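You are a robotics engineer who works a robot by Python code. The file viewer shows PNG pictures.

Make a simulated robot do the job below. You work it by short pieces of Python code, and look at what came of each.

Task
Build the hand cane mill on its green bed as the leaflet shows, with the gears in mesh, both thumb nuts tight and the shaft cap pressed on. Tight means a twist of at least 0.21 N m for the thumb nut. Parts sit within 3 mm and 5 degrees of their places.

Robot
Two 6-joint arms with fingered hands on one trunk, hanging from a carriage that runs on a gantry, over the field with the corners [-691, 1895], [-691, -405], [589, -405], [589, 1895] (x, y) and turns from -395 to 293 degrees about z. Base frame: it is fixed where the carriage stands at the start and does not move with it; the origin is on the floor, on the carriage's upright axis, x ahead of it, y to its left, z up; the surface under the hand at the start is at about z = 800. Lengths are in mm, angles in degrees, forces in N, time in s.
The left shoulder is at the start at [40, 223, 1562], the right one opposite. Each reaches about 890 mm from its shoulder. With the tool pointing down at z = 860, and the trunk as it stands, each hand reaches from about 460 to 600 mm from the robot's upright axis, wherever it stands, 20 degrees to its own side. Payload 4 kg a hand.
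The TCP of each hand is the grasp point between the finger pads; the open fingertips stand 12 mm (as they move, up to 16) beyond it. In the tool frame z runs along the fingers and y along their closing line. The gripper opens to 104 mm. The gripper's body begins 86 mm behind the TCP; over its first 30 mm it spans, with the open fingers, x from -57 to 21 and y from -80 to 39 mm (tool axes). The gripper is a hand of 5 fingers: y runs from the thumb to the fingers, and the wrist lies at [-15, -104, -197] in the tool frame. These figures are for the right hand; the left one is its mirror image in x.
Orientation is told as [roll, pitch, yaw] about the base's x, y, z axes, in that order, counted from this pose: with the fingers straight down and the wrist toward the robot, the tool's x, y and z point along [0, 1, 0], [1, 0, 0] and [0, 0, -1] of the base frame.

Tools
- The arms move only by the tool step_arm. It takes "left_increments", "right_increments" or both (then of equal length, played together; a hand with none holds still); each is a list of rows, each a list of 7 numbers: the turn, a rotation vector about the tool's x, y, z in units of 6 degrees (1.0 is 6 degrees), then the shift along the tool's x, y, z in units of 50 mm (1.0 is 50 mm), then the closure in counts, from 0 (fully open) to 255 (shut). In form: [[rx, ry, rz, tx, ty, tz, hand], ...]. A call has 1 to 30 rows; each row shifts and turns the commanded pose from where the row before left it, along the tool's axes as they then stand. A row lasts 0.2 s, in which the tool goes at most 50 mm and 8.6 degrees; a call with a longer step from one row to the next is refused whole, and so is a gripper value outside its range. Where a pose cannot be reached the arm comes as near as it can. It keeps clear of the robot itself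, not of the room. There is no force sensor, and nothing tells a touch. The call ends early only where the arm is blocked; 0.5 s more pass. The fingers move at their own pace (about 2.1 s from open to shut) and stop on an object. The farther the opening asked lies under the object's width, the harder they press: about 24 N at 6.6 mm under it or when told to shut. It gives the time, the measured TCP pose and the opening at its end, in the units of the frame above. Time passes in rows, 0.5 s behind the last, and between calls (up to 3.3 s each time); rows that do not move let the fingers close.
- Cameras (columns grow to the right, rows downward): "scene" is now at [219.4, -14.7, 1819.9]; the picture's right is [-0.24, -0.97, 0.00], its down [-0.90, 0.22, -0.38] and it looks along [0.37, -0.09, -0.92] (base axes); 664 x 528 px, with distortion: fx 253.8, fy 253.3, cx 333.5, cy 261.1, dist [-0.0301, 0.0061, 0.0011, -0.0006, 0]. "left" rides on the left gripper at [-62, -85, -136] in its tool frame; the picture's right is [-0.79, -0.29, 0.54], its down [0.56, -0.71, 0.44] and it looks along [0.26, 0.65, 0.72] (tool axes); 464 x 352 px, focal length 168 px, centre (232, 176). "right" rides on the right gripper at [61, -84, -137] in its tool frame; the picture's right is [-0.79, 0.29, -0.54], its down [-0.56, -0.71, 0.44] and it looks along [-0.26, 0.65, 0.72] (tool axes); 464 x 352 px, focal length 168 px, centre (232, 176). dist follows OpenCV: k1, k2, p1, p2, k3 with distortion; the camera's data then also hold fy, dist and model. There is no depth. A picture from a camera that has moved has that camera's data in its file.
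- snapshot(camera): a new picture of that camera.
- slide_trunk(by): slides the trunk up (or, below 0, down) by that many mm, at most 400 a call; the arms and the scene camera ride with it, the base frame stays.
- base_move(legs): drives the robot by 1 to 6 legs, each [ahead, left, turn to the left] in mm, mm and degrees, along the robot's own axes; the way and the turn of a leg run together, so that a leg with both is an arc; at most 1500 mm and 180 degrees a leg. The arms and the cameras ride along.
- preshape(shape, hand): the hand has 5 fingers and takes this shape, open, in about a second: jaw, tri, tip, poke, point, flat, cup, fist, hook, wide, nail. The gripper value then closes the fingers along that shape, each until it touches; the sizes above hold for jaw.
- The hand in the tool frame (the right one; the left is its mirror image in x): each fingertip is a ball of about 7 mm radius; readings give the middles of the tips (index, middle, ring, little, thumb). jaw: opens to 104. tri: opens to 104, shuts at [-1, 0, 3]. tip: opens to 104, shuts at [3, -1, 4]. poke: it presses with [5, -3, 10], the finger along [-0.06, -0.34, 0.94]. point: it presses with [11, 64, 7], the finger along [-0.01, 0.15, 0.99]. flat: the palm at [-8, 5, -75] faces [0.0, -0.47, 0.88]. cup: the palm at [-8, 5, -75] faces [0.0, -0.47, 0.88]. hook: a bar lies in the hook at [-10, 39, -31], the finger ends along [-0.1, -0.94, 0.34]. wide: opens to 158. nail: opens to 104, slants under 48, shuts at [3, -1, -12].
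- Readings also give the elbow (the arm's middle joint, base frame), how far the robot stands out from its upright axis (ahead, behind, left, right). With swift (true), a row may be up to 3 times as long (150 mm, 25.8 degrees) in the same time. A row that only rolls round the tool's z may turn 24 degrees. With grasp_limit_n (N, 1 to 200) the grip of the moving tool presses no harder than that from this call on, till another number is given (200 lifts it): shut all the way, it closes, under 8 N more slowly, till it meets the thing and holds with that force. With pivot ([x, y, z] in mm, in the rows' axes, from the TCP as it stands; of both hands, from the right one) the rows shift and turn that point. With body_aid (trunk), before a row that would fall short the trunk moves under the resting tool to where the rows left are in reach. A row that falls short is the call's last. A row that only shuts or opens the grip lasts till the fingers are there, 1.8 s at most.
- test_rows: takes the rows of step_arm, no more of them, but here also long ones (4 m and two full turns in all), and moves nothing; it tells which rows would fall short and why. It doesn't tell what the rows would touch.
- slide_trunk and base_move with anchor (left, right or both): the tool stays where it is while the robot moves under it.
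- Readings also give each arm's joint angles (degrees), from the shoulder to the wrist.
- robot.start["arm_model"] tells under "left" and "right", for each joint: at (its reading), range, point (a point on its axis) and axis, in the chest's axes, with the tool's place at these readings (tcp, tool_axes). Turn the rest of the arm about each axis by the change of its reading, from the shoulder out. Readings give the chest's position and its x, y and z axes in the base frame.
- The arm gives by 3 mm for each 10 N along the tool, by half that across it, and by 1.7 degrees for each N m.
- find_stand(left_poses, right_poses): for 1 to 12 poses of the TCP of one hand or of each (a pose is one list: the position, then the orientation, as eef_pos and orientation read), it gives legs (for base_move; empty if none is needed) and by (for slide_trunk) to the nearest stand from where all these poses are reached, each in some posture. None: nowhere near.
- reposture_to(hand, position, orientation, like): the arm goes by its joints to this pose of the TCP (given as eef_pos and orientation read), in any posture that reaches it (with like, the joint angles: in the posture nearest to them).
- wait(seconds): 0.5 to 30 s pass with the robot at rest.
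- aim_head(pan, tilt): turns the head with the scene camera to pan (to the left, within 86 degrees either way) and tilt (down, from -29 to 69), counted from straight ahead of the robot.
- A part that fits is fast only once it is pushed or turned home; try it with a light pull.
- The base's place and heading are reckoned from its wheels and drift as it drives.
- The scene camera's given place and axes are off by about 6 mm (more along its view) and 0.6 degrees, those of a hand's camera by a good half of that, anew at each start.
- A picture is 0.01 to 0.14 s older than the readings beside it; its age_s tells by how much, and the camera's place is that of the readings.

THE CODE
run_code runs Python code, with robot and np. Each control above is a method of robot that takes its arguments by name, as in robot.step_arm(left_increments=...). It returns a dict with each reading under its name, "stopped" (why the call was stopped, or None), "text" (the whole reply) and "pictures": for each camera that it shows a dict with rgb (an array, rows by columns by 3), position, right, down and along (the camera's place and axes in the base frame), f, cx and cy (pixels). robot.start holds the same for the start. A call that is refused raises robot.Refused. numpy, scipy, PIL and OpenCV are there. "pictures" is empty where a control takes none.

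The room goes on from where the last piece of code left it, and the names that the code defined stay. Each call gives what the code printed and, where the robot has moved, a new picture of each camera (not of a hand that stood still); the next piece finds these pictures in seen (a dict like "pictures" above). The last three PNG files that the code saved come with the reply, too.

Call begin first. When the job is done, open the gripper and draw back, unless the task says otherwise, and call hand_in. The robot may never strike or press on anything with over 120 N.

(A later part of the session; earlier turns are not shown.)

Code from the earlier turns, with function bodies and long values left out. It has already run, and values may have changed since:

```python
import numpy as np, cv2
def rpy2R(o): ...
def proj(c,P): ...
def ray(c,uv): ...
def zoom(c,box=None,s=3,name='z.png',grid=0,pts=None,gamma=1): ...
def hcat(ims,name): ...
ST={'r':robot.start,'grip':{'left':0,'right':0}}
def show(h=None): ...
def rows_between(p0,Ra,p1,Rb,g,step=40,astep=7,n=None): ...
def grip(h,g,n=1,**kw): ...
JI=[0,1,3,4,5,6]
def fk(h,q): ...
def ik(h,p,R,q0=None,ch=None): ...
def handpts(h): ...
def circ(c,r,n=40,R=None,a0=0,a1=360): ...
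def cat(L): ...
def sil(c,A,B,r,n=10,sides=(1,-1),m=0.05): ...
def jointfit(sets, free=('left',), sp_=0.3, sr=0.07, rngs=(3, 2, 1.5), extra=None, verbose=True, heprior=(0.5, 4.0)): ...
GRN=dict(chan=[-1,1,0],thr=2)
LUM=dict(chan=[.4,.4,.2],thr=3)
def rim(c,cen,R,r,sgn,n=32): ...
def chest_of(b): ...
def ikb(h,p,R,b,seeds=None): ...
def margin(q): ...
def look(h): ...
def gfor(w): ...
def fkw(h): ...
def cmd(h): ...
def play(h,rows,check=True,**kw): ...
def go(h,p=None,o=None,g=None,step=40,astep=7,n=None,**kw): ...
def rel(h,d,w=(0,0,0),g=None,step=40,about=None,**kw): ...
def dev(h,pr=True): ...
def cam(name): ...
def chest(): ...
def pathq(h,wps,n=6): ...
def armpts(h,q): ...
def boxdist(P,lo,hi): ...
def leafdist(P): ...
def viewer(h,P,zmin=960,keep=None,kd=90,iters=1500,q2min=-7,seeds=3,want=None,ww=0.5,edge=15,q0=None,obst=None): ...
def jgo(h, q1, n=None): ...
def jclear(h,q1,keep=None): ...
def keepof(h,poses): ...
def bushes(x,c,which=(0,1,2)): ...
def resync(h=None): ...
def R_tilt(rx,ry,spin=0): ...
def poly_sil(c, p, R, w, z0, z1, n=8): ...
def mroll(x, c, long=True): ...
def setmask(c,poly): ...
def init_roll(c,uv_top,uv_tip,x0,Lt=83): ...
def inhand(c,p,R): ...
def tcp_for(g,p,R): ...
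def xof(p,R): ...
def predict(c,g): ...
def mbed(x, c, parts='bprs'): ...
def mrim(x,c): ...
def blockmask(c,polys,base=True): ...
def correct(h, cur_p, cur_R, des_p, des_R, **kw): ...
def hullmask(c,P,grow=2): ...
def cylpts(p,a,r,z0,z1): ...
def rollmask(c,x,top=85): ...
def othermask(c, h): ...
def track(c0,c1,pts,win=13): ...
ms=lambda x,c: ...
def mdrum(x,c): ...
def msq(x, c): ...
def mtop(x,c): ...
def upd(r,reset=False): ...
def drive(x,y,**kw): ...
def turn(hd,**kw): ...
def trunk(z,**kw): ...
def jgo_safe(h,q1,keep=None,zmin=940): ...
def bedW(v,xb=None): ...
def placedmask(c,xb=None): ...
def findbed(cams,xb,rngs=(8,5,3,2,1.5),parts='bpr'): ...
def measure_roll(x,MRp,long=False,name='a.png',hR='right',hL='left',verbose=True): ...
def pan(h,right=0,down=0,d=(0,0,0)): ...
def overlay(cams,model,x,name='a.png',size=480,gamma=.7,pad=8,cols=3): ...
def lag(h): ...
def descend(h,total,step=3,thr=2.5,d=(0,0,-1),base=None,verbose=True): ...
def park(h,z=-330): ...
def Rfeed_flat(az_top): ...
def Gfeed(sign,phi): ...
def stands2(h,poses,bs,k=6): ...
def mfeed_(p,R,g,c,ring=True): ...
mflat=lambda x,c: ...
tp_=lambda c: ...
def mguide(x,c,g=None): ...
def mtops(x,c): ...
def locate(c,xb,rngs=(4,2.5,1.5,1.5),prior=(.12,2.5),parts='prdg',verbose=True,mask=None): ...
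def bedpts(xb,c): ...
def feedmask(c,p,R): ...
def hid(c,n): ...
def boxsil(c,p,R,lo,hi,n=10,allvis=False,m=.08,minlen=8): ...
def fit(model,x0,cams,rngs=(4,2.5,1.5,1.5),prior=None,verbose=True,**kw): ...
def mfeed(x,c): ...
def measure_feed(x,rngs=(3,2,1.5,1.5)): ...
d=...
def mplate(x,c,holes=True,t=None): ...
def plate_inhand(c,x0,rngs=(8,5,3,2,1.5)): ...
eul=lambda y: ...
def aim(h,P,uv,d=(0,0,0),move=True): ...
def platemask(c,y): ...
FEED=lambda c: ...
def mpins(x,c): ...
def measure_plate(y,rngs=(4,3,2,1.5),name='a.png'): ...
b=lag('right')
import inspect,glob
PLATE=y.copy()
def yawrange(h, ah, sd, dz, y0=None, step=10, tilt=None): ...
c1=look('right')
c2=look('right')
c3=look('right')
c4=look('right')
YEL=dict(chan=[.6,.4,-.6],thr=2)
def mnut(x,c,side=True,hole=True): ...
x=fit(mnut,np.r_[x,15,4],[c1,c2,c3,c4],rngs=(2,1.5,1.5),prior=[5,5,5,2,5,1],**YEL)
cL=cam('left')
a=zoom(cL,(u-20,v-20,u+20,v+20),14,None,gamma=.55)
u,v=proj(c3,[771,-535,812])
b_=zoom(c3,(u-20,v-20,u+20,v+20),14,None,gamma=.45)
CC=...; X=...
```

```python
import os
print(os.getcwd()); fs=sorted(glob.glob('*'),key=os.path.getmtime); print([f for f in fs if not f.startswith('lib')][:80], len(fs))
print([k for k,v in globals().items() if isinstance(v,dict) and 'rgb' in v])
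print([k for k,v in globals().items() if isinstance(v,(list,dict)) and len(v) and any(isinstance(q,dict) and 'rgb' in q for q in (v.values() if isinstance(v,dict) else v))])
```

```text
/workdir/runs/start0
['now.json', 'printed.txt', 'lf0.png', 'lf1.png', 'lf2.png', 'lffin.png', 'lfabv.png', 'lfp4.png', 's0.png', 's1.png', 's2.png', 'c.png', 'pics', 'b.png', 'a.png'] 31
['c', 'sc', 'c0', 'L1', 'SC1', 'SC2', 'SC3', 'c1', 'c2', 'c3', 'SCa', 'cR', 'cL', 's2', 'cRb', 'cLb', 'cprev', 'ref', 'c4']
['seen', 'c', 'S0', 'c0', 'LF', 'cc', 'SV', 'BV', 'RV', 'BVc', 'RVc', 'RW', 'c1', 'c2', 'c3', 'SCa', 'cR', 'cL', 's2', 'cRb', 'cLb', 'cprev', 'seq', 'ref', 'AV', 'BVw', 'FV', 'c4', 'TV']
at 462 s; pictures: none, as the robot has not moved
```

View /workdir/runs/start0/lf1.png

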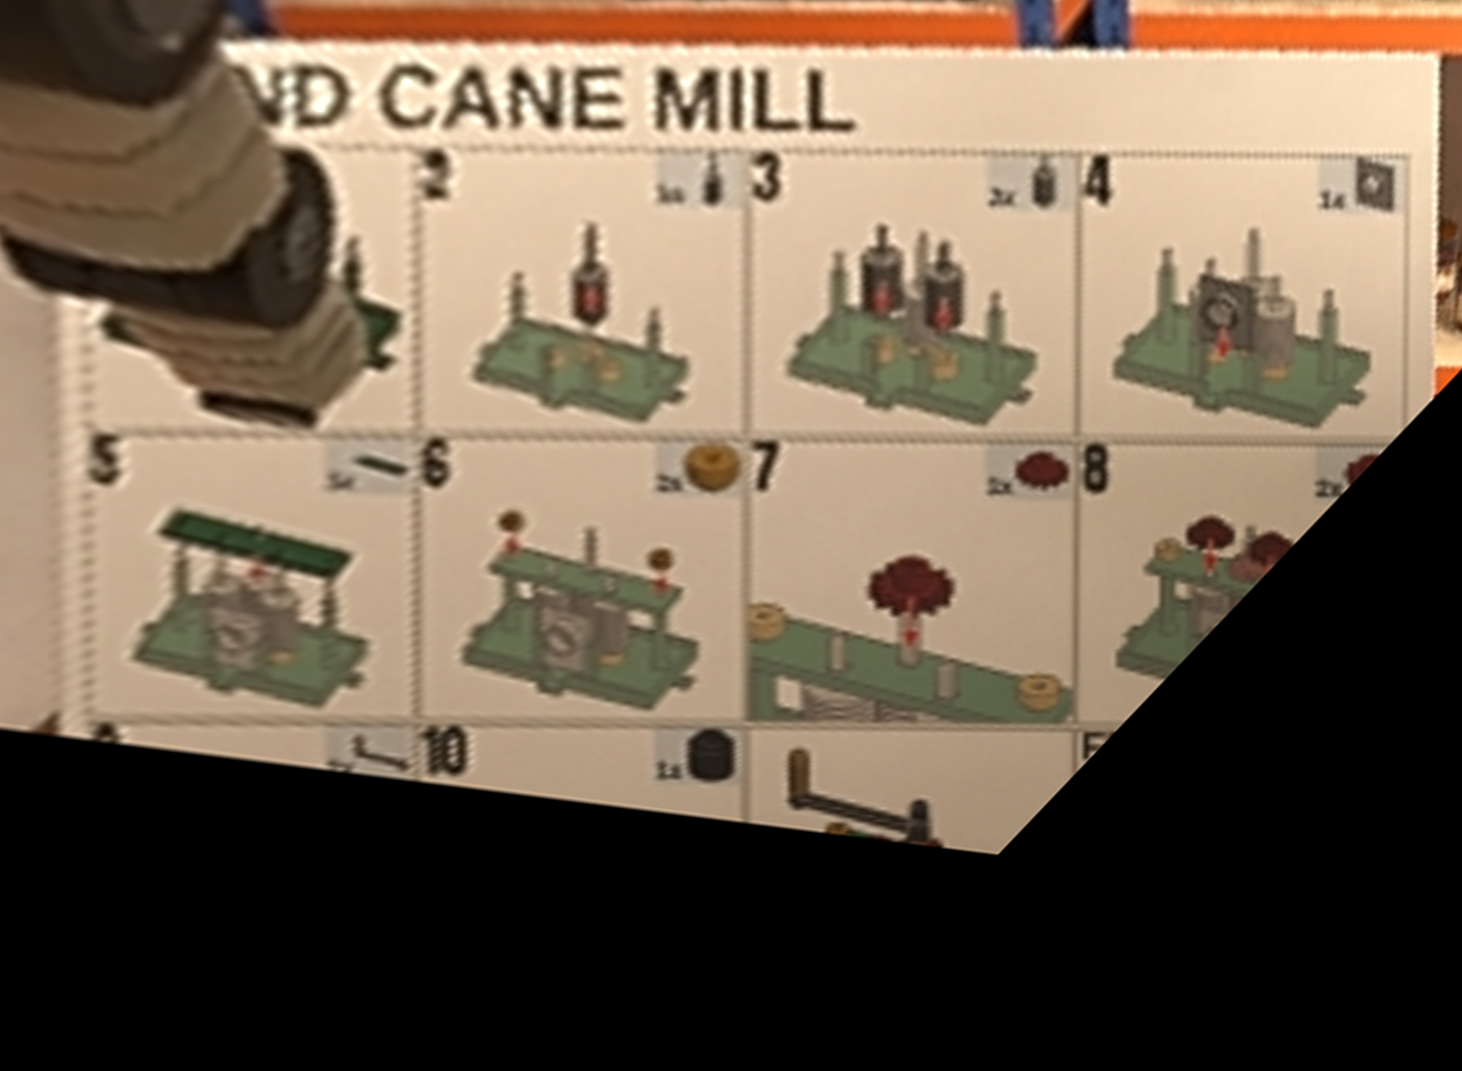

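View /workdir/runs/start0/lffin.png

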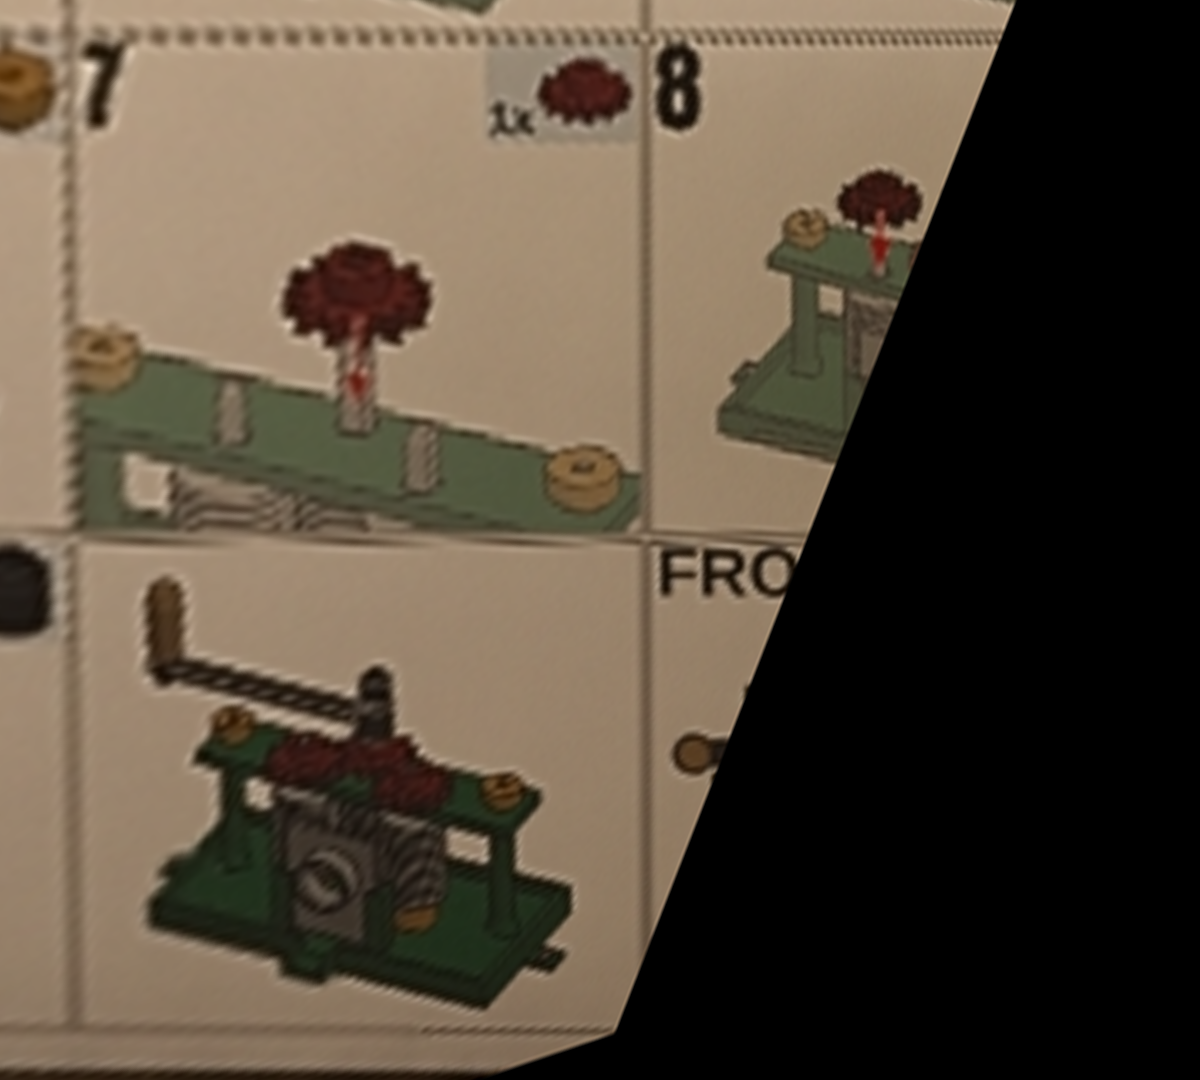

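View /workdir/runs/start0/lfabv.png

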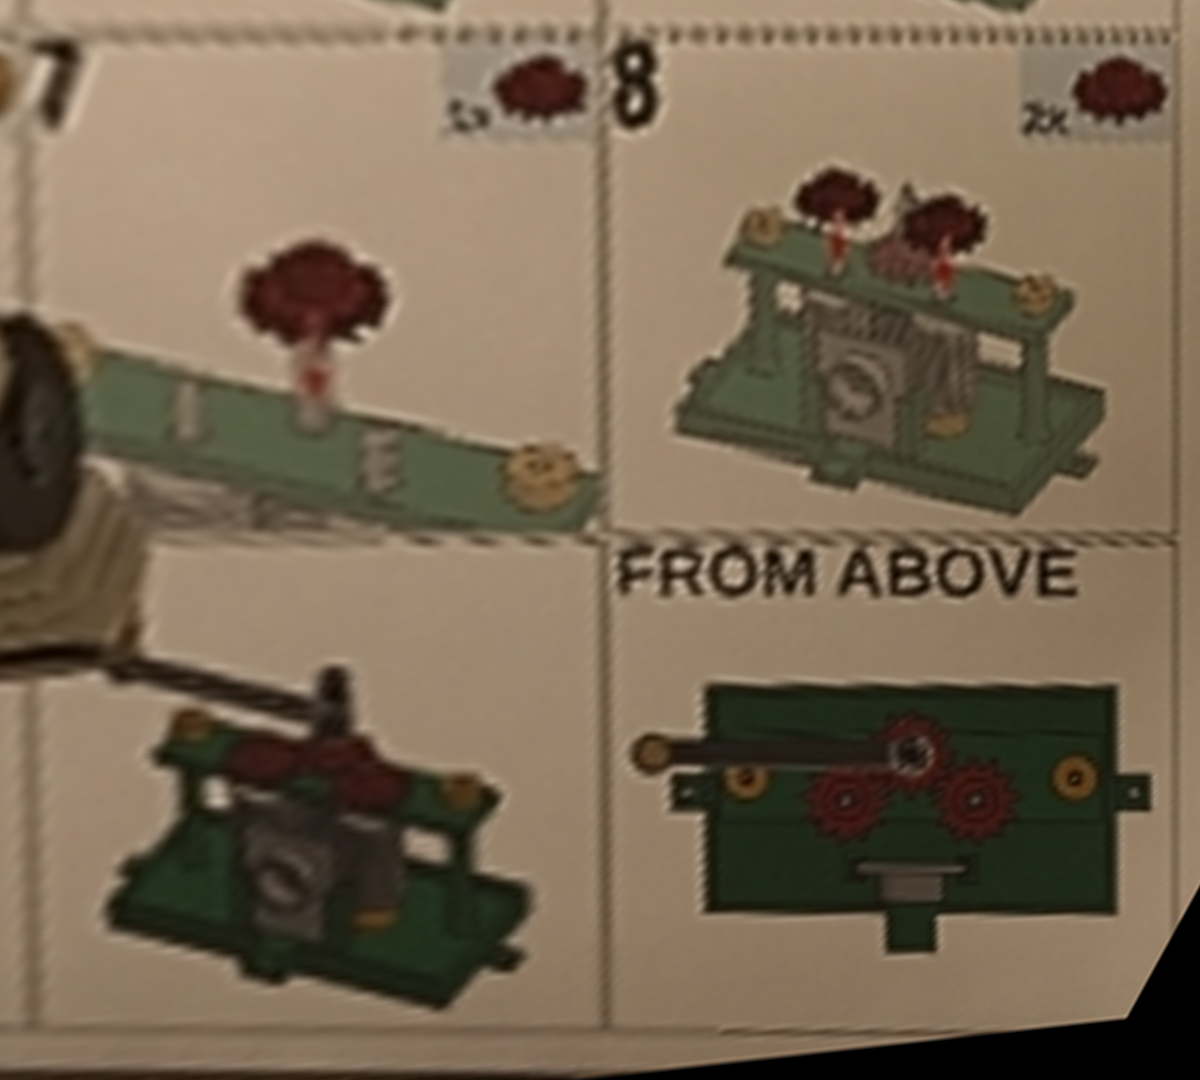

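```python
NA=X[0][0][:3].copy(); R=rpy2R([0,0,-5])
def tcp_for(P,R,off): return np.array(P)-R@np.array(off,float)
go('right',tcp_for(NA,R,[-0.5,1,40]),R,g=gfor(46)); c=look('right'); dev('right'); print(ST['r']['right_fingertips'])
mnutf=lambda x,c: cat([circ(x[:3],15.0,40),circ(x[:3],3.85,12)])
x=fit(mnutf,NA,[c],rngs=(3,2,1.5),prior=[3,3,.3],**YEL); print(inhand(c,x,np.eye(3))[0])
overlay([c],lambda x,c:(np.r_[mnutf(x,c)[0],tp_(c)[[0,1,4]]],None),x,'a.png',size=700,gamma=.55)
```

```text
cmd [ 770.41 -535.08  857.8 ] meas-cmd [1.59 1.88 1.9 ] fk-cmd [0.91 1.91 1.21] rot [-0.01 -0.1   0.1 ] w 45.9
[[7.6, 29.7, 3.9], [-9.9, 30.4, 3.5], [-25.9, -7.4, -55.2], [-42.8, -9.1, -62.1], [0.4, -29.2, 2.9]]
fit [ 772.19 -535.36  817.81] sd [0.15 0.14 0.28] n [41] med 0.07
[-2.3   0.32 41.88]
at 463 s; pictures: scene, right, a.png
```

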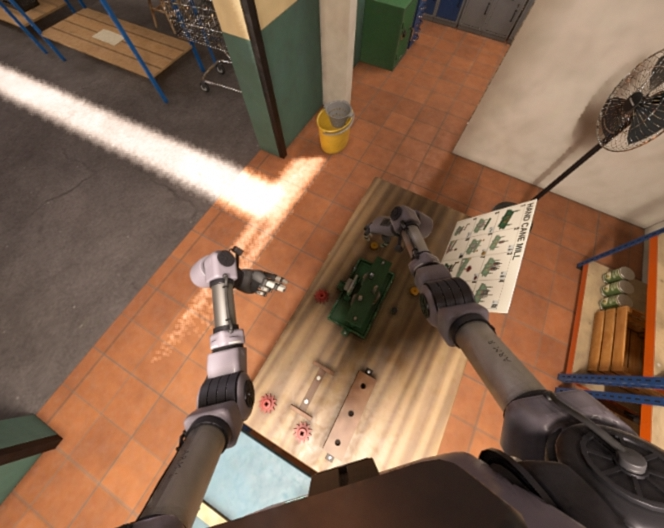

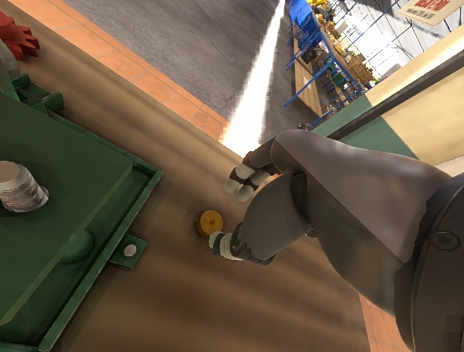

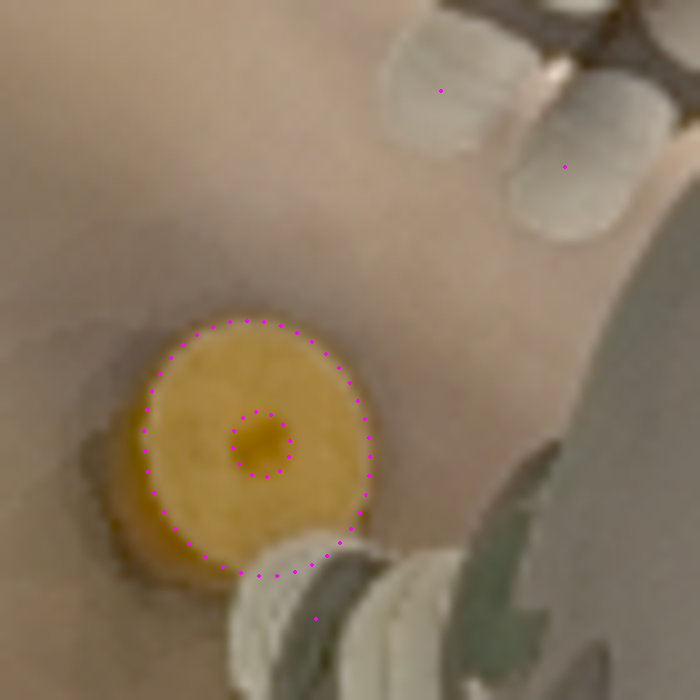

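```python
R=cmd('right')[1]
rel('right',R@[-1.3,-0.7,30],step=15); c=look('right')
x=fit(mnutf,x,[c],rngs=(3,2,1.5),prior=[3,3,.3],**YEL); ih=inhand(c,x,np.eye(3))[0]; print(ih)
d=ih-[-1,1,-1.0]; print(d); b=lag('right')
rel('right',R@[d[0],d[1],0]); descend('right',d[2],4,2.5,base=b); c=look('right')
x=fit(mnutf,x,[c],rngs=(3,2,1.5),prior=[3,3,.3],**YEL); ih=inhand(c,x,np.eye(3))[0]; print(ih)
overlay([c],lambda x,c:(np.r_[mnutf(x,c)[0],tp_(c)[[0,1,4]]],None),x,'a.png',size=700,gamma=.55)
```

```text
Traceback (most recent call last):
  File "code129", line 2, in <module>
    rel('right',R@[-1.3,-0.7,30],step=15); c=look('right')
    ~~~^^^^^^^^^^^^^^^^^^^^^^^^^^^^^^^^^^
Short: right hand would fall short: row 2, 3 (row 2: the arm is stretched; short by 8.0 mm and 0.0 degrees; the last pose is in reach with the trunk moved by -100.0 mm; with body_aid the robot looks for a place from which the rows are in reach)
right fingertips at the last pose, as now bent (base frame): [[800.0, -529.0, 824.0], [799.0, -547.0, 824.0], [760.0, -560.0, 883.0], [757.0, -575.0, 890.0], [740
at 463 s; pictures: scene
```

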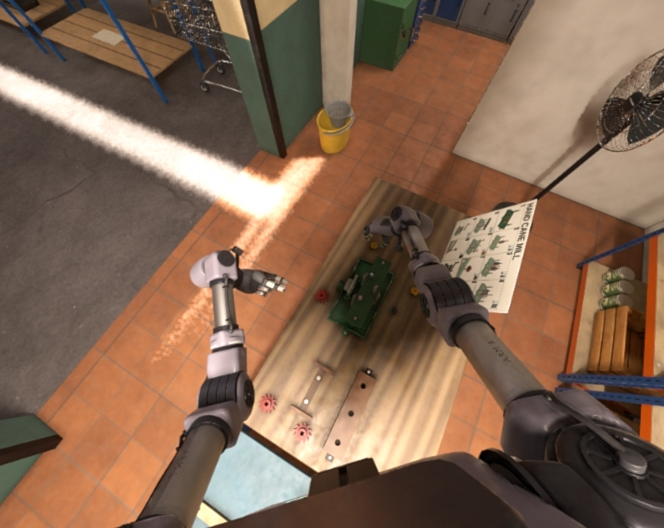

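```python
show()
for dz in(0,-50,-70):
    c_,C_=chest(); ch=(c_+[0,0,dz],C_)
    for h,p in(('right',[770,-536,817]),('right',[770,-536,1000]),('left',cmd('left')[0])):
        q,e=ik(h,p,cmd(h)[1],ch=ch); print(dz,h,np.round(q[JI]),round(e,1),fk(h,q)[2][3]@C_.T+ch[0])
```

```text
left [955.4, -191.3, 961.1] [-53.5, 62.6, -45.7] w 70.7 tri q [22.9, -2.0, 0.0, 70.5, 39.2, -99.0, 50.5] elb [863.1, 98.9, 1155.0]
right [772.0, -533.2, 859.7] [0.0, -0.1, -4.9] w 45.9 tri q [38.2, 8.5, 0.0, 33.9, 42.6, -52.6, -67.2] elb [558.0, -285.3, 1209.6]
base [575.3, 104.0, -48.0] chest [572.5, 105.1, 1461.2] t 463.4
0 right [ 43.   8.  18.  48. -42. -78.] 16.9 [ 569.7  -295.69 1232.75]
0 right [ 29.  11.  74.  36. -77. -46.] 0.0 [ 514.   -259.93 1180.63]
0 left [ 23.  -2.  71.  39. -99.  51.] 0.0 [ 864.01   98.44 1155.44]
-50 right [ 37.   9.  38.  42. -54. -65.] 0.0 [ 548.77 -279.64 1157.7 ]
-50 right [ 30.  12.  81.  36. -84. -41.] 0.0 [ 513.09 -266.87 1135.08]
-50 left [  22.   -2.   81.   41. -106.   57.] 0.0 [ 860.62  101.36 1103.18]
-70 right [ 34.   9.  47.  40. -59. -60.] 0.0 [ 537.57 -269.46 1125.16]
-70 right [ 31.  12.  84.  36. -87. -39.] 0.0 [ 513.85 -270.82 1118.09]
-70 left [  22.   -2.   85.   41. -109.   59.] 0.0 [ 860.94  100.93 1083.45]
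at 463 s; pictures: none, as the robot has not moved
```

```python
trunk(1406,anchor='both'); show(); c=look('right')
x=fit(mnutf,x,[c],rngs=(5,3,2,1.5),prior=[3,3,.3],**YEL); ih=inhand(c,x,np.eye(3))[0]; print(ih)
R=cmd('right')[1]; d=ih-[-1,1,12]
rel('right',R@d,step=15); c=look('right')
x=fit(mnutf,x,[c],rngs=(3,2,1.5),prior=[3,3,.3],**YEL); ih=inhand(c,x,np.eye(3))[0]; print(ih)
d=ih-[-1,1,-1.0]; print(d); b=lag('right')
rel('right',R@[d[0],d[1],0]); descend('right',d[2],4,2.5,base=b); c=look('right')
x=fit(mnutf,x,[c],rngs=(3,2,1.5),prior=[3,3,.3],**YEL); ih=inhand(c,x,np.eye(3))[0]; print(ih)
overlay([c],lambda x,c:(np.r_[mnutf(x,c)[0],tp_(c)[[0,1,4]]],None),x,'a.png',size=700,gamma=.55)
```

```text
left [955.0, -191.0, 961.1] [-53.5, 62.6, -45.7] w 70.7 tri q [21.9, -2.2, 0.0, 81.7, 40.5, -106.9, 57.2] elb [858.3, 101.8, 1101.7]
right [771.2, -533.8, 856.6] [0.0, -0.1, -5.0] w 47.0 tri q [30.8, 9.2, 0.0, 56.1, 37.7, -63.8, -55.6] elb [528.6, -262.3, 1132.6]
base [575.3, 104.0, -48.0] chest [572.7, 103.9, 1408.7] t 464.8
fit [ 771.31 -535.31  817.74] sd [0.16 0.14 0.29] n [42] med 0.08
[-2.05  0.03 39.98]
fit [ 772.64 -536.04  817.68] sd [0.19 0.15 0.29] n [30] med 0.11
[-1.62  1.87 13.15]
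[-0.62  0.87 14.15]
descend (travel, held back) [(4, -0.2), (8, -0.0), (12, -1.1), (np.float64(14.1), 0.0)] lateral [-0.44  0.04  0.  ] cmd [ 770.72 -535.21  813.95]
fit [ 772.18 -535.68  817.66] sd [0.21 0.15 0.3 ] n [21] med 0.1
[-0.86  0.81 -0.94]
at 470 s; pictures: scene, right, a.png
```

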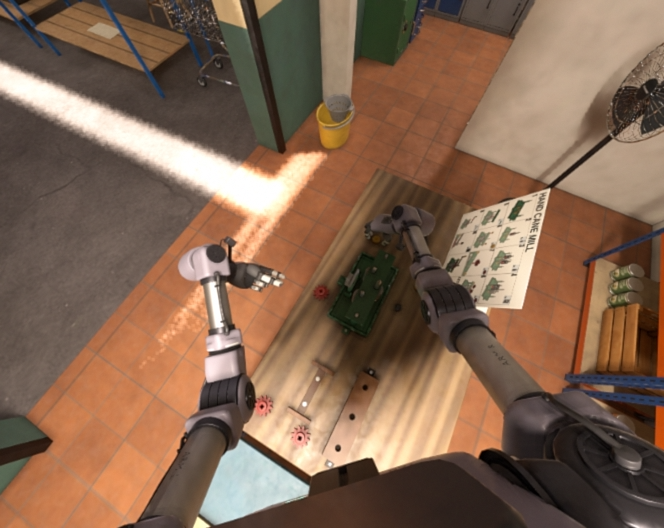

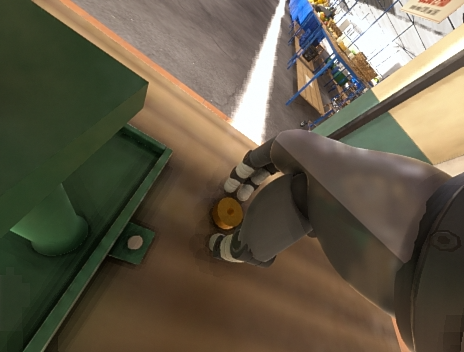

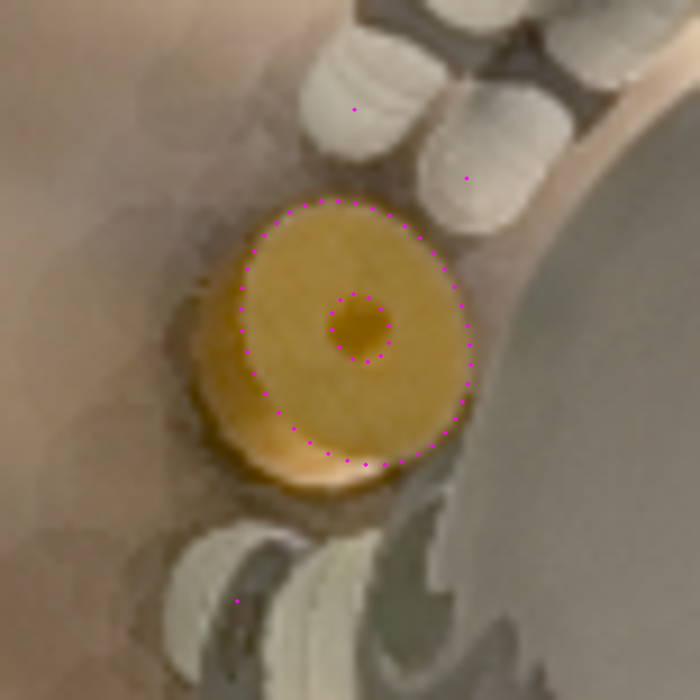

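```python
grip('right',gfor(36)); grip('right',255,grasp_limit_n=14); dev('right'); print(ST['r']['right_fingertips'])
rel('right',[0,0,16],step=8); rel('right',[0,0,40],step=20); c=look('right'); dev('right'); print(ST['r']['right_fingertips'])
u,v=proj(c,c['tcp'][0]); zoom(c,(u-45,v-45,u+45,v+45),10,'a.png',grid=10,gamma=.55,pts=tp_(c)[[0,1,4]])
```

```text
cmd [ 770.72 -535.21  813.95] meas-cmd [-0.12  0.31  2.05] fk-cmd [-0.08 -0.3   4.63] rot [ 0.1  -0.01  0.  ] w 22.3
[[7.2, 18.9, 3.5], [-9.9, 19.0, 4.2], [-26.6, -7.0, -60.2], [-41.8, -10.1, -66.5], [-0.5, -18.9, 3.7]]
cmd [ 770.72 -535.21  869.95] meas-cmd [-0.42 -0.59  2.05] fk-cmd [ 0.09 -0.63  4.16] rot [ 0.1  -0.01  0.  ] w 21.9
[[7.2, 18.9, 3.5], [-9.9, 19.0, 4.2], [-26.8, -4.2, -66.4], [-42.8, -7.5, -71.5], [-0.5, -18.9, 3.7]]
at 474 s; pictures: scene, right, a.png
```

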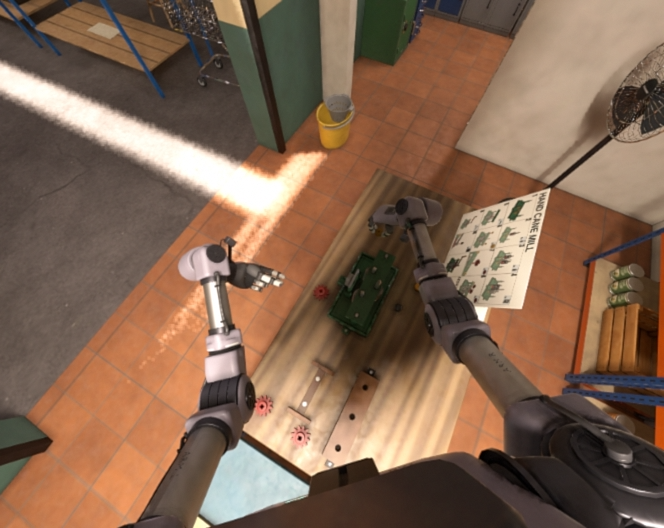

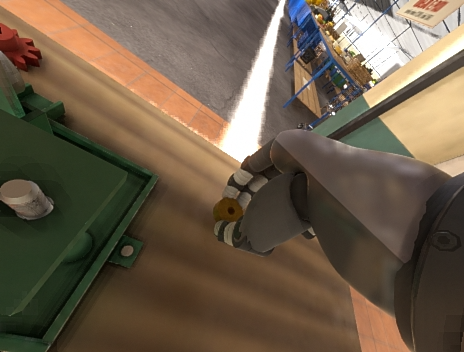

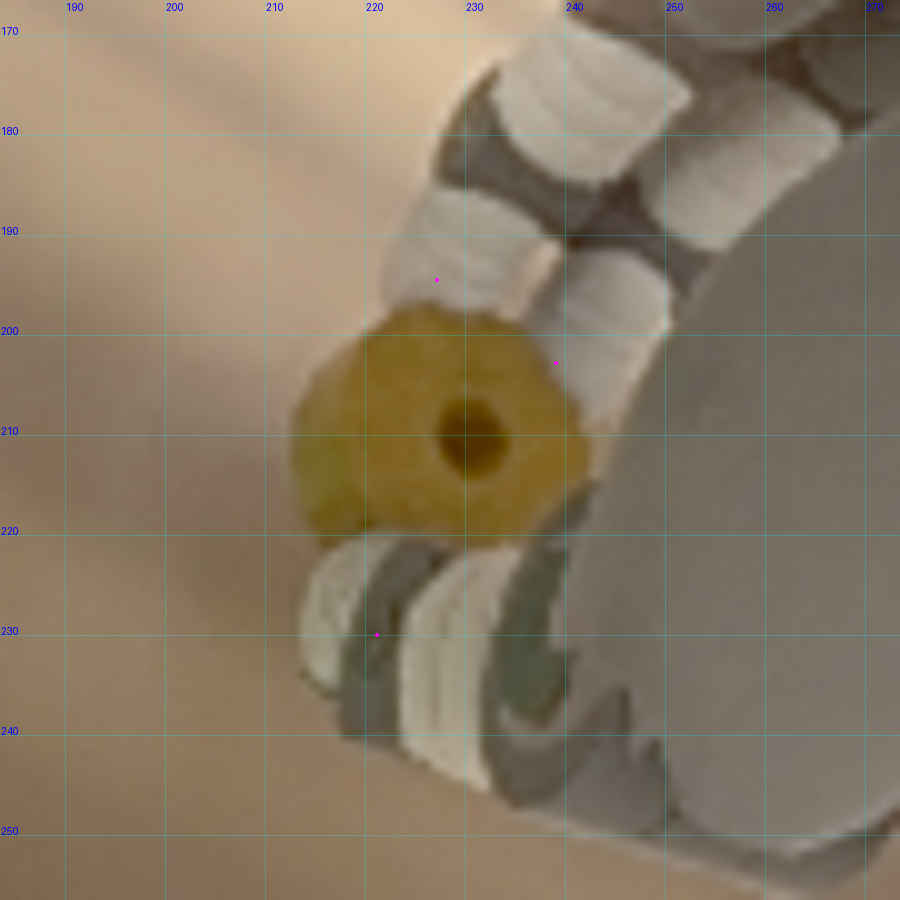

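```python
def tool_plane(c,uv,z):
    p,R=c['tcp']; o=R.T@(c['position']-p); r=R.T@ray(c,uv); return o+r*(z-o[2])/r[2]
print(tool_plane(c,(230.5,210.2),-1))
MN=[[(244,213),(250,200),(262,184),(464,100),(464,352),(200,352),(205,222),(216,218.5),(234,219)]]
cn=setmask(dict(c),MN); p,R=c['tcp']
mh=lambda x,c: circ(p+R@np.r_[x[:2],x[2]],x[3],16,R)
xh=fit(mh,[-1,1,-1,3.85],[cn],rngs=(2,1.5),prior=[3,3,.01,.3],**LUM)
STUD={s:bedW([14.9,s*107.5,102]) for s in(1,-1)}; print(STUD)
def strokecheck(h,P,b_,y0):
    q0,e=ikb(h,P,rpy2R([0,0,y0]),b_); out={}
    for sg in(-1,1):
        q=q0; a=y0
        while abs(a-y0)<330:
            q2,e=ik(h,P,rpy2R([0,0,a]),q,chest_of(b_))
            if e>1 or margin(q2)<1 or np.abs(q2-q).max()>40: break
            q=q2; c0,C0=chest_of(b_); pts=fk(h,q)[2]@C0.T+c0; A=pts[3]+np.linspace(0,1,6)[:,None]*(pts[5]-pts[3])
            out[a]=(np.round(q[JI]).astype(int),round(leafdist(A).min()),np.round(pts[3])); a+=sg*10
    ks=sorted(out); 
    for k in ks[::4]+[ks[-1]]: print(k,*out[k])
strokecheck('right',np.r_[STUD[-1][:2],940],(562,57,-30,1555),0)
```

```text
[-0.64  1.9  -1.  ]
fit [-0.92  1.92 -1.    4.  ] sd [0.13 0.13 0.01 0.08] n [16] med 0.07
{1: array([ 707.05, -216.07,  938.84]), -1: array([ 707.18, -431.07,  938.84])}
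-190 [  17    2   57  -11 -109  159] 325 [ 593. -230. 1235.]
-150 [  7  -3  68 -34 -95 124] 321 [ 554. -176. 1217.]
-110 [ -6  -3  80 -42 -72  92] 301 [ 491. -139. 1210.]
-70 [-15   3  90 -28 -49  55] 256 [ 426. -141. 1215.]
-30 [-18  14  96  12 -41   2] 202 [ 381. -189. 1227.]
10 [-12  25  93  52 -54 -50] 178 [ 380. -263. 1244.]
50 [  1  25  80  63 -80 -90] 203 [ 442. -302. 1245.]
90 [  14   18   65   47 -104 -127] 257 [ 528. -305. 1246.]
110 [  19   14   59   33 -110 -146] 286 [ 563. -295. 1249.]
at 474 s; pictures: none, as the robot has not moved
```

```python
NH=np.array([-0.85,1.9,-1.0])
go('right',[770,-535,900]); trunk(1556); turn(-30); drive(562,57); show()
pathq('right',[([730,-470,1060],[0,0,20]),([712,-440,1040],[0,0,60]),([707,-431,1000],[0,0,100])],3)
```

```text
left [1016.5, -107.1, 1111.3] [-53.6, 62.6, -27.8] w 70.7 tri q [22.0, -2.2, 0.0, 82.1, 40.6, -107.3, 57.6] elb [838.7, 144.1, 1246.5]
right [948.2, -490.7, 1052.2] [0.0, -0.1, 12.8] w 21.4 tri q [29.0, 10.1, 0.0, 67.0, 36.5, -71.2, -49.8] elb [622.6, -304.6, 1272.1]
base [565.1, 54.0, -29.7] chest [561.8, 56.6, 1553.8] t 479.9
[ 17  17  84  43 -76 -48] 0.0 | [  5  26  96  53 -74 -46] 0.0 | [ -8  39 106  64 -66 -45] 0.0 | 
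[ -5  38 102  69 -74 -59] 0.0 | [ -2  36  99  72 -83 -72] 0.0 | [  1  33  96  70 -93 -84] 0.0 | 
[   6   29   90   66 -103  -97] 0.0 | [   9   24   85   58 -111 -111] 0.0 | [  12   20   80   49 -115 -126] 5.5 |
at 480 s; pictures: scene, right, left
```

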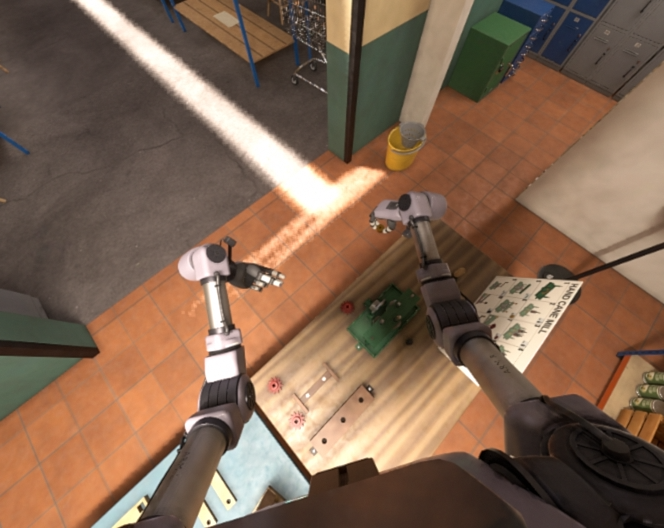

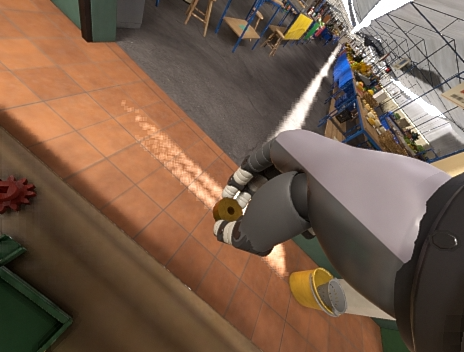

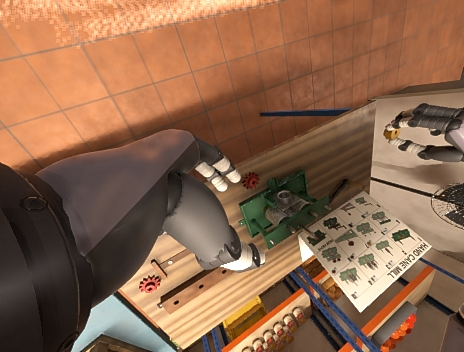

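```python
go('right',[720,-440,1050],[0,0,0]); go('right',[707,-433,1000],[0,0,0]); V=[look('right')]
K=keepof('right',[([707,-431,940],rpy2R([0,0,a])) for a in(90,50,10,-30)])
K=np.r_[K,np.concatenate([handpts('right')@rpy2R([0,0,a]).T+[707,-431,940] for a in range(-180,100,30)])]
vw=viewer('left',[[707,-431,960],[707,-431,920],[677,-450,920],[737,-450,920],[737,-380,920]],zmin=860,keep=K,kd=70,want=[-.5,-.8,-.15],ww=.25)
```

```text
0.42 [   6.   -7.   56.   61. -109.   84.] [773.8  -90.45 988.79] [132.92  53.47 173.15] cam [940.99 -52.76 974.93]
0.41 [  -2.   -7.   75.   45. -108.   97.] [785.52 -50.43 958.27] [ 94.71  56.14 142.45] cam [950.61 -12.81 988.2 ]
0.4 [ -2.  -6.  64. 132. -75.  77.] [ 935.88 -152.81 1132.61] [ 150.43   15.14 -108.36] cam [ 961.45  -33.87 1011.1 ]
at 483 s; pictures: scene, right
```

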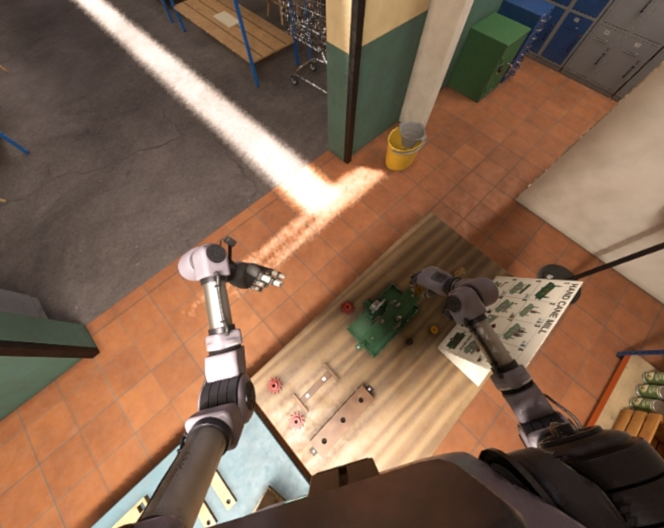

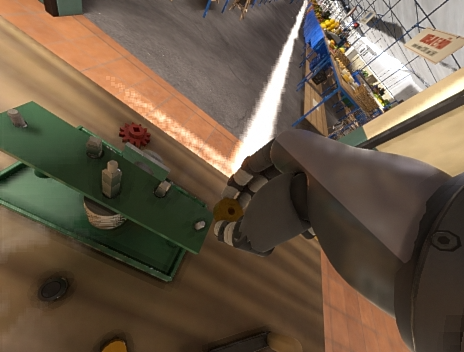

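```python
jgo_safe('left',vw[0][1],K,zmin=880); 
go('right',[707,-433,990],[0,0,45]); V.append(look('right'))
go('right',[707,-433,985],[0,0,85]); V.append(look('right'))
go('right',[707,-433,985],[0,0,0]); go('right',[707,-433,985],[0,0,-80]); V.append(look('right'))
go('right',[707,-433,985],[0,0,-150]); V.append(look('right'))
for c in V: setmask(c,[[(212,200),(222,185),(238,160),(275,125),(464,140),(464,352),(390,352),(320,240),(262,258),(210,240)]])
def mtop(x,c): # plate + studs
    M=mplate(x,c,holes=False); return M
for c in V: fit(mtop,PLATE,[c],rngs=(8,5,3,2,1.5),prior=[8,8,2,.1,.1,1],**GRN)
overlay(V,lambda x,c:(np.r_[mplate(PLATE,c)[0]],None),None,'a.png',size=500,gamma=.55)
```

```text
min hand z, arm z, leaf(hand,arm), other, boxes [889.44 990.45 371.67 590.75 214.9  209.09  68.15 203.86 556.29]
fit [ 709.57 -325.29  917.87    0.33   -0.23    0.25] sd [0.12 0.14 0.18 0.1  0.1  0.08] n [37] med 0.13
fit [ 707.96 -331.42  923.58    0.38   -0.23   -0.29] sd [0.17 0.12 0.27 0.1  0.1  0.11] n [41] med 0.14
fit [ 710.72 -323.19  916.59    0.33   -0.25   -0.39] sd [0.38 2.23 1.45 0.1  0.1  0.14] n [31] med 0.12
fit [ 707.85 -324.33  920.2     0.34   -0.24   -0.17] sd [0.19 0.4  0.7  0.1  0.1  0.14] n [23] med 0.11
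fit [ 707.96 -330.65  918.49    0.33   -0.25   -0.09] sd [0.35 0.13 0.74 0.1  0.1  0.12] n [30] med 0.11
at 499 s; pictures: scene, right, left, a.png
```

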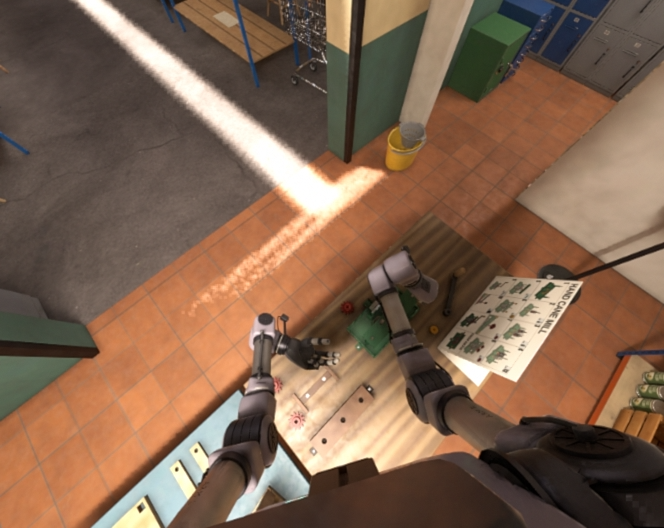

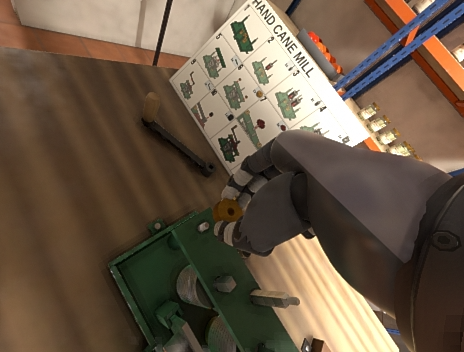

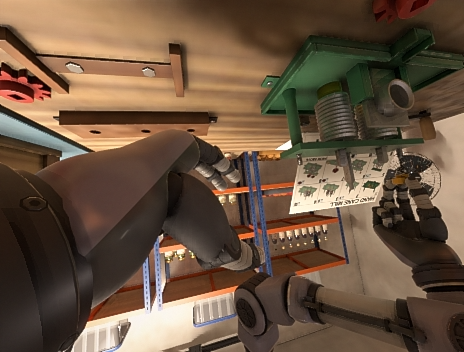

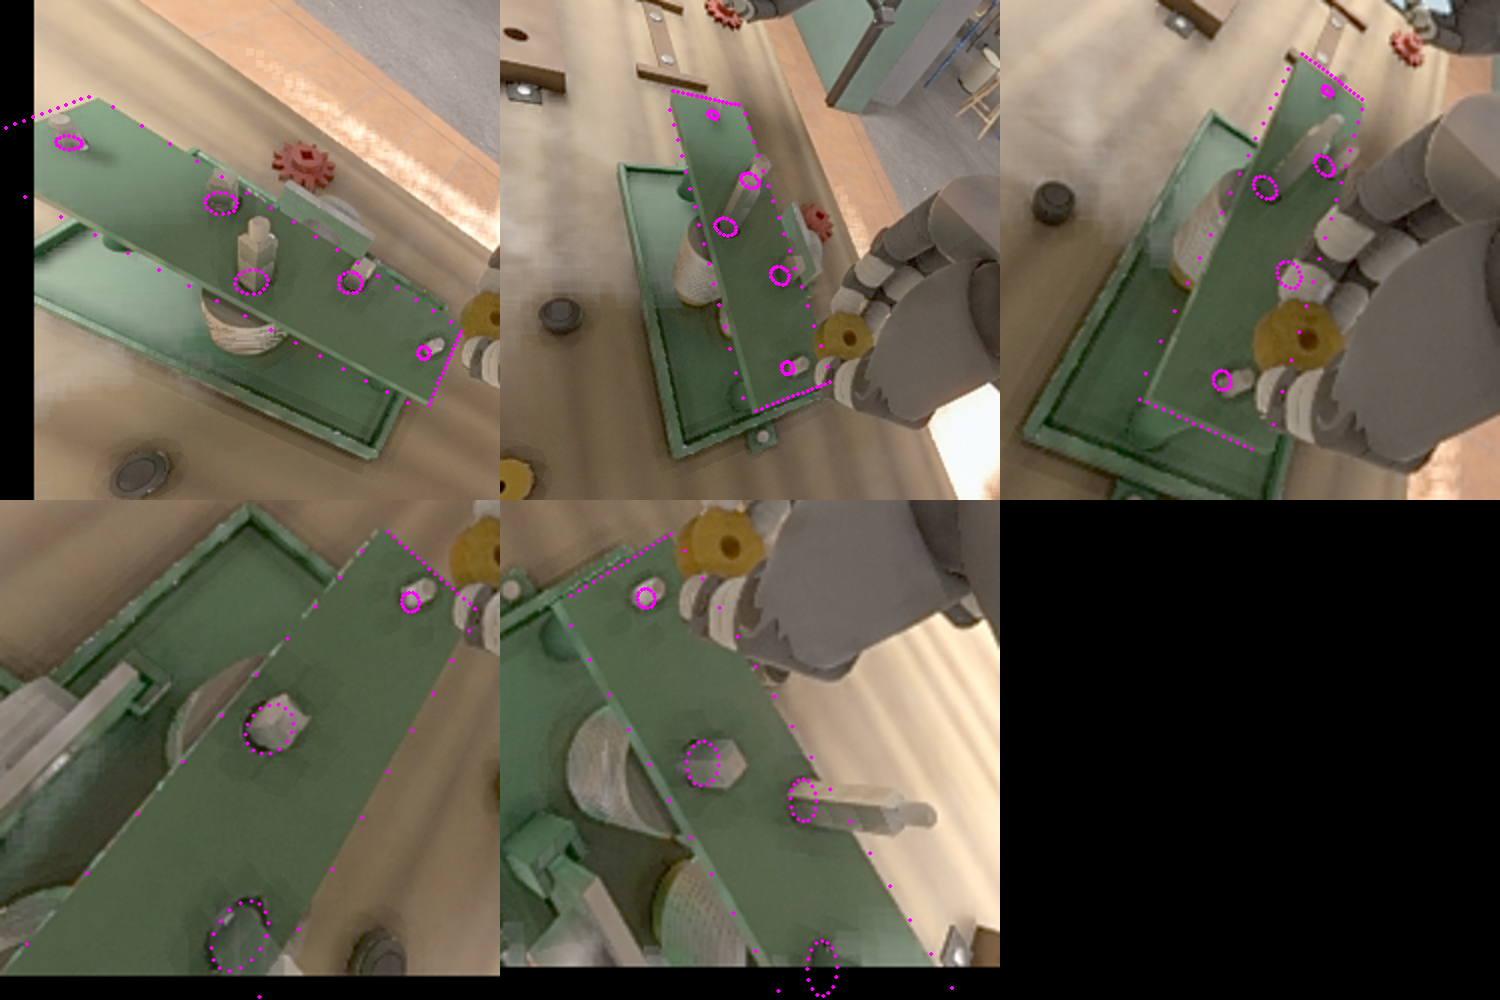

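```python
WH=dict(chan=[1,-.3,.3],thr=3)
def mstud(x,c):
    p=np.array(x[:3]); r,L=x[3:5]
    return cat([sil(c,p-[0,0,L],p-[0,0,1.5],r,6),rim(c,p-[0,0,x[5]],np.eye(3),r,-1,20) if False else farrim(c,p,r*x[5]),rim(c,p-[0,0,L],np.eye(3),r,-1,20)])
def farrim(c,p,r,n=7):
    v=p-c['position']; a=np.degrees(np.arctan2(v[1],v[0])); return circ(p,r,n,None,a-70,a+70)
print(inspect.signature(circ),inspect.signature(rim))
def nearrim(c,p,r,n=7):
    v=c['position']-p; a=np.degrees(np.arctan2(v[1],v[0])); return circ(p,r,n,None,a-70,a+70)
def mstud(x,c):
    p=np.array(x[:3]); r,L=x[3:5]
    return cat([sil(c,p-[0,0,L],p-[0,0,2],r,6),farrim(c,p,r*.85),nearrim(c,p-[0,0,L],r)])
_,X,CC=jointfit([dict(cams=V,items=[(mstud,[708,-432.5,938.5,4,19],[4,4,4,.5,2],WH)])],free=(),sp_=0.7,rngs=(3,2,1.5,1.5))
xs=X[0][0]; print(xs); overlay(CC[0],mstud,xs,'a.png',size=400,gamma=.55,cols=3)
for c in V: print(c['tcp'][0]-c['cmd'][0],c['fk'][0]-c['cmd'][0])
```

```text
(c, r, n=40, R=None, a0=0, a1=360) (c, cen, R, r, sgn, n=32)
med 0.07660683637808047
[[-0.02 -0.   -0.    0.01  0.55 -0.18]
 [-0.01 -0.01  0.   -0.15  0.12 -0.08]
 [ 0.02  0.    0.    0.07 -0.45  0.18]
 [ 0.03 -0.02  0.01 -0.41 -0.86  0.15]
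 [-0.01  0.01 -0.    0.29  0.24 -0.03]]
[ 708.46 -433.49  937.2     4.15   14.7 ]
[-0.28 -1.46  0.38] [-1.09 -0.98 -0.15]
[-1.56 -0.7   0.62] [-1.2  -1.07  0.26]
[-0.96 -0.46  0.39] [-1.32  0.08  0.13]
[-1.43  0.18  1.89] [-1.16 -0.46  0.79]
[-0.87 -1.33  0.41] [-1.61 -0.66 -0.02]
at 499 s; pictures: a.png
```

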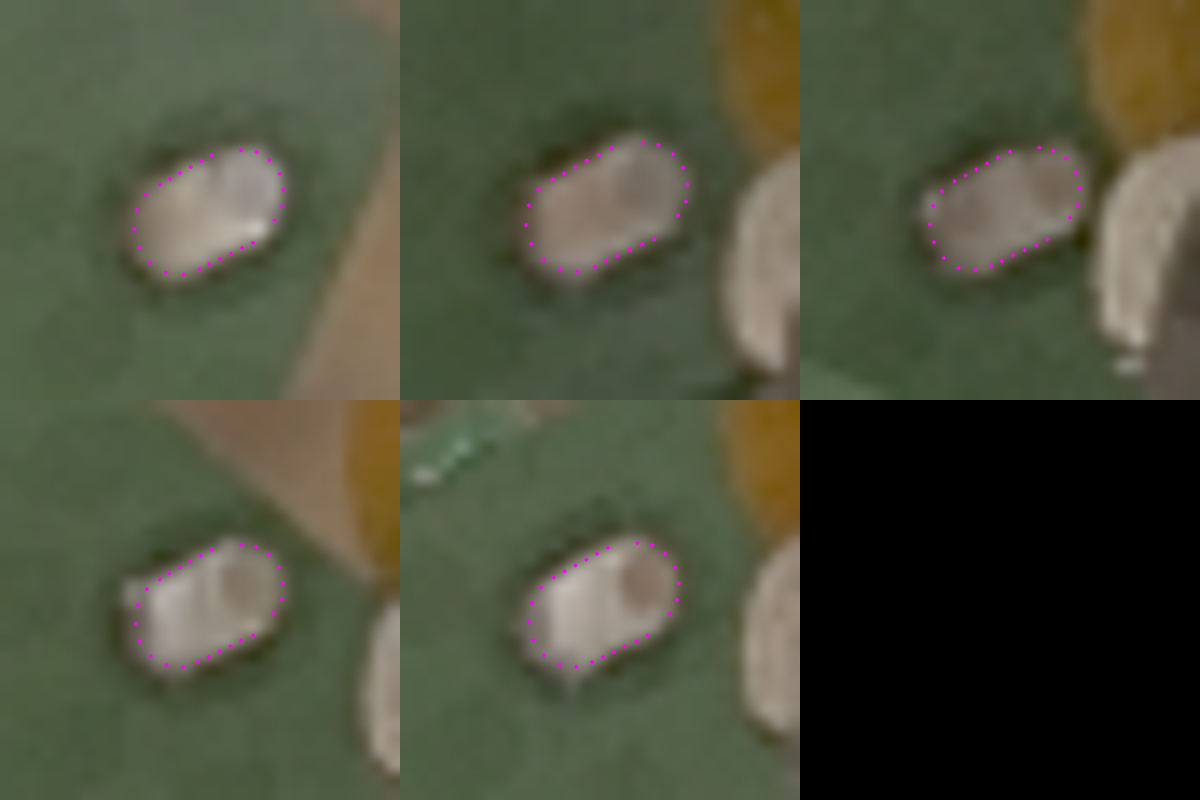

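```python
SP=np.r_[xs[:2],0]
def nutpose(h,SP,z,yaw,NH): 
    R=rpy2R([0,0,yaw]); return np.r_[SP[:2],z]-R@NH,R
def spin(h,SP,z,y0,y1,NH,z1=None,astep=8,g=None,**kw):
    n=max(1,int(np.ceil(abs(y1-y0)/astep))); p0,Ra=cmd(h); rows=[]; z1=z if z1 is None else z1; g=ST['grip'][h] if g is None else g
    for t in np.linspace(0,1,n+1)[1:]:
        p,R=nutpose(h,SP,z+(z1-z)*t,y0+(y1-y0)*t,NH); rows+=rows_between(p0,Ra,p,R,g,n=1); p0,Ra=p,R
    return play(h,rows,**kw)
MH=[[(212,200),(222,185),(238,160),(275,125),(464,140),(464,352),(390,352),(320,240),(262,258),(211,240)]]
def nut_vs_stud(h,xs,name='a.png'):
    c=look(h); p,R=c['tcp']; setmask(c,MH)
    s=fit(lambda x,c:mstud(np.r_[x,xs[2:]],c),xs[:2],[c],rngs=(3,2,1.5),prior=[3,3],verbose=False,**WH)
    cn=setmask(dict(c),MN); mh=lambda x,c: circ(p+R@np.r_[x[:2],NH[2]],x[2],16,R)
    n=fit(mh,[NH[0],NH[1],4.],[cn],rngs=(2,1.5),prior=[3,3,.2],verbose=False,**LUM); N=p+R@np.r_[n[:2],NH[2]]
    print('nut in hand',n,'stud',s,'stud-nut',s-N[:2],'in tool',(R.T@np.r_[s-N[:2],0])[:2],'nut top z',round(N[2],1))
    overlay([c],lambda x,c:(np.r_[mstud(np.r_[s,xs[2:]],c)[0],mh(n,c)[0],circ(N,15,24,R)[0]],None),None,name,size=700,gamma=.55)
    return s-N[:2],c
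off=np.array([1.2,0.6,0])
go('right',*nutpose('right',SP+off,980,-150,NH)); spin('right',SP+off,980,-150,-85,NH); d1,_=nut_vs_stud('right',xs,'b.png')
spin('right',SP+off,980,-85,95,NH); d2,c=nut_vs_stud('right',xs)
```

```text
nut in hand [-0.9   0.7   3.98] stud [ 708.84 -434.09] stud-nut [-1.12 -0.34] in tool [-1.15  0.25] nut top z 980.5
nut in hand [-1.16  0.95  3.97] stud [ 709.25 -431.75] stud-nut [-0.66  2.96] in tool [0.4  3.01] nut top z 981.4
at 508 s; pictures: scene, right, b.png, a.png
```

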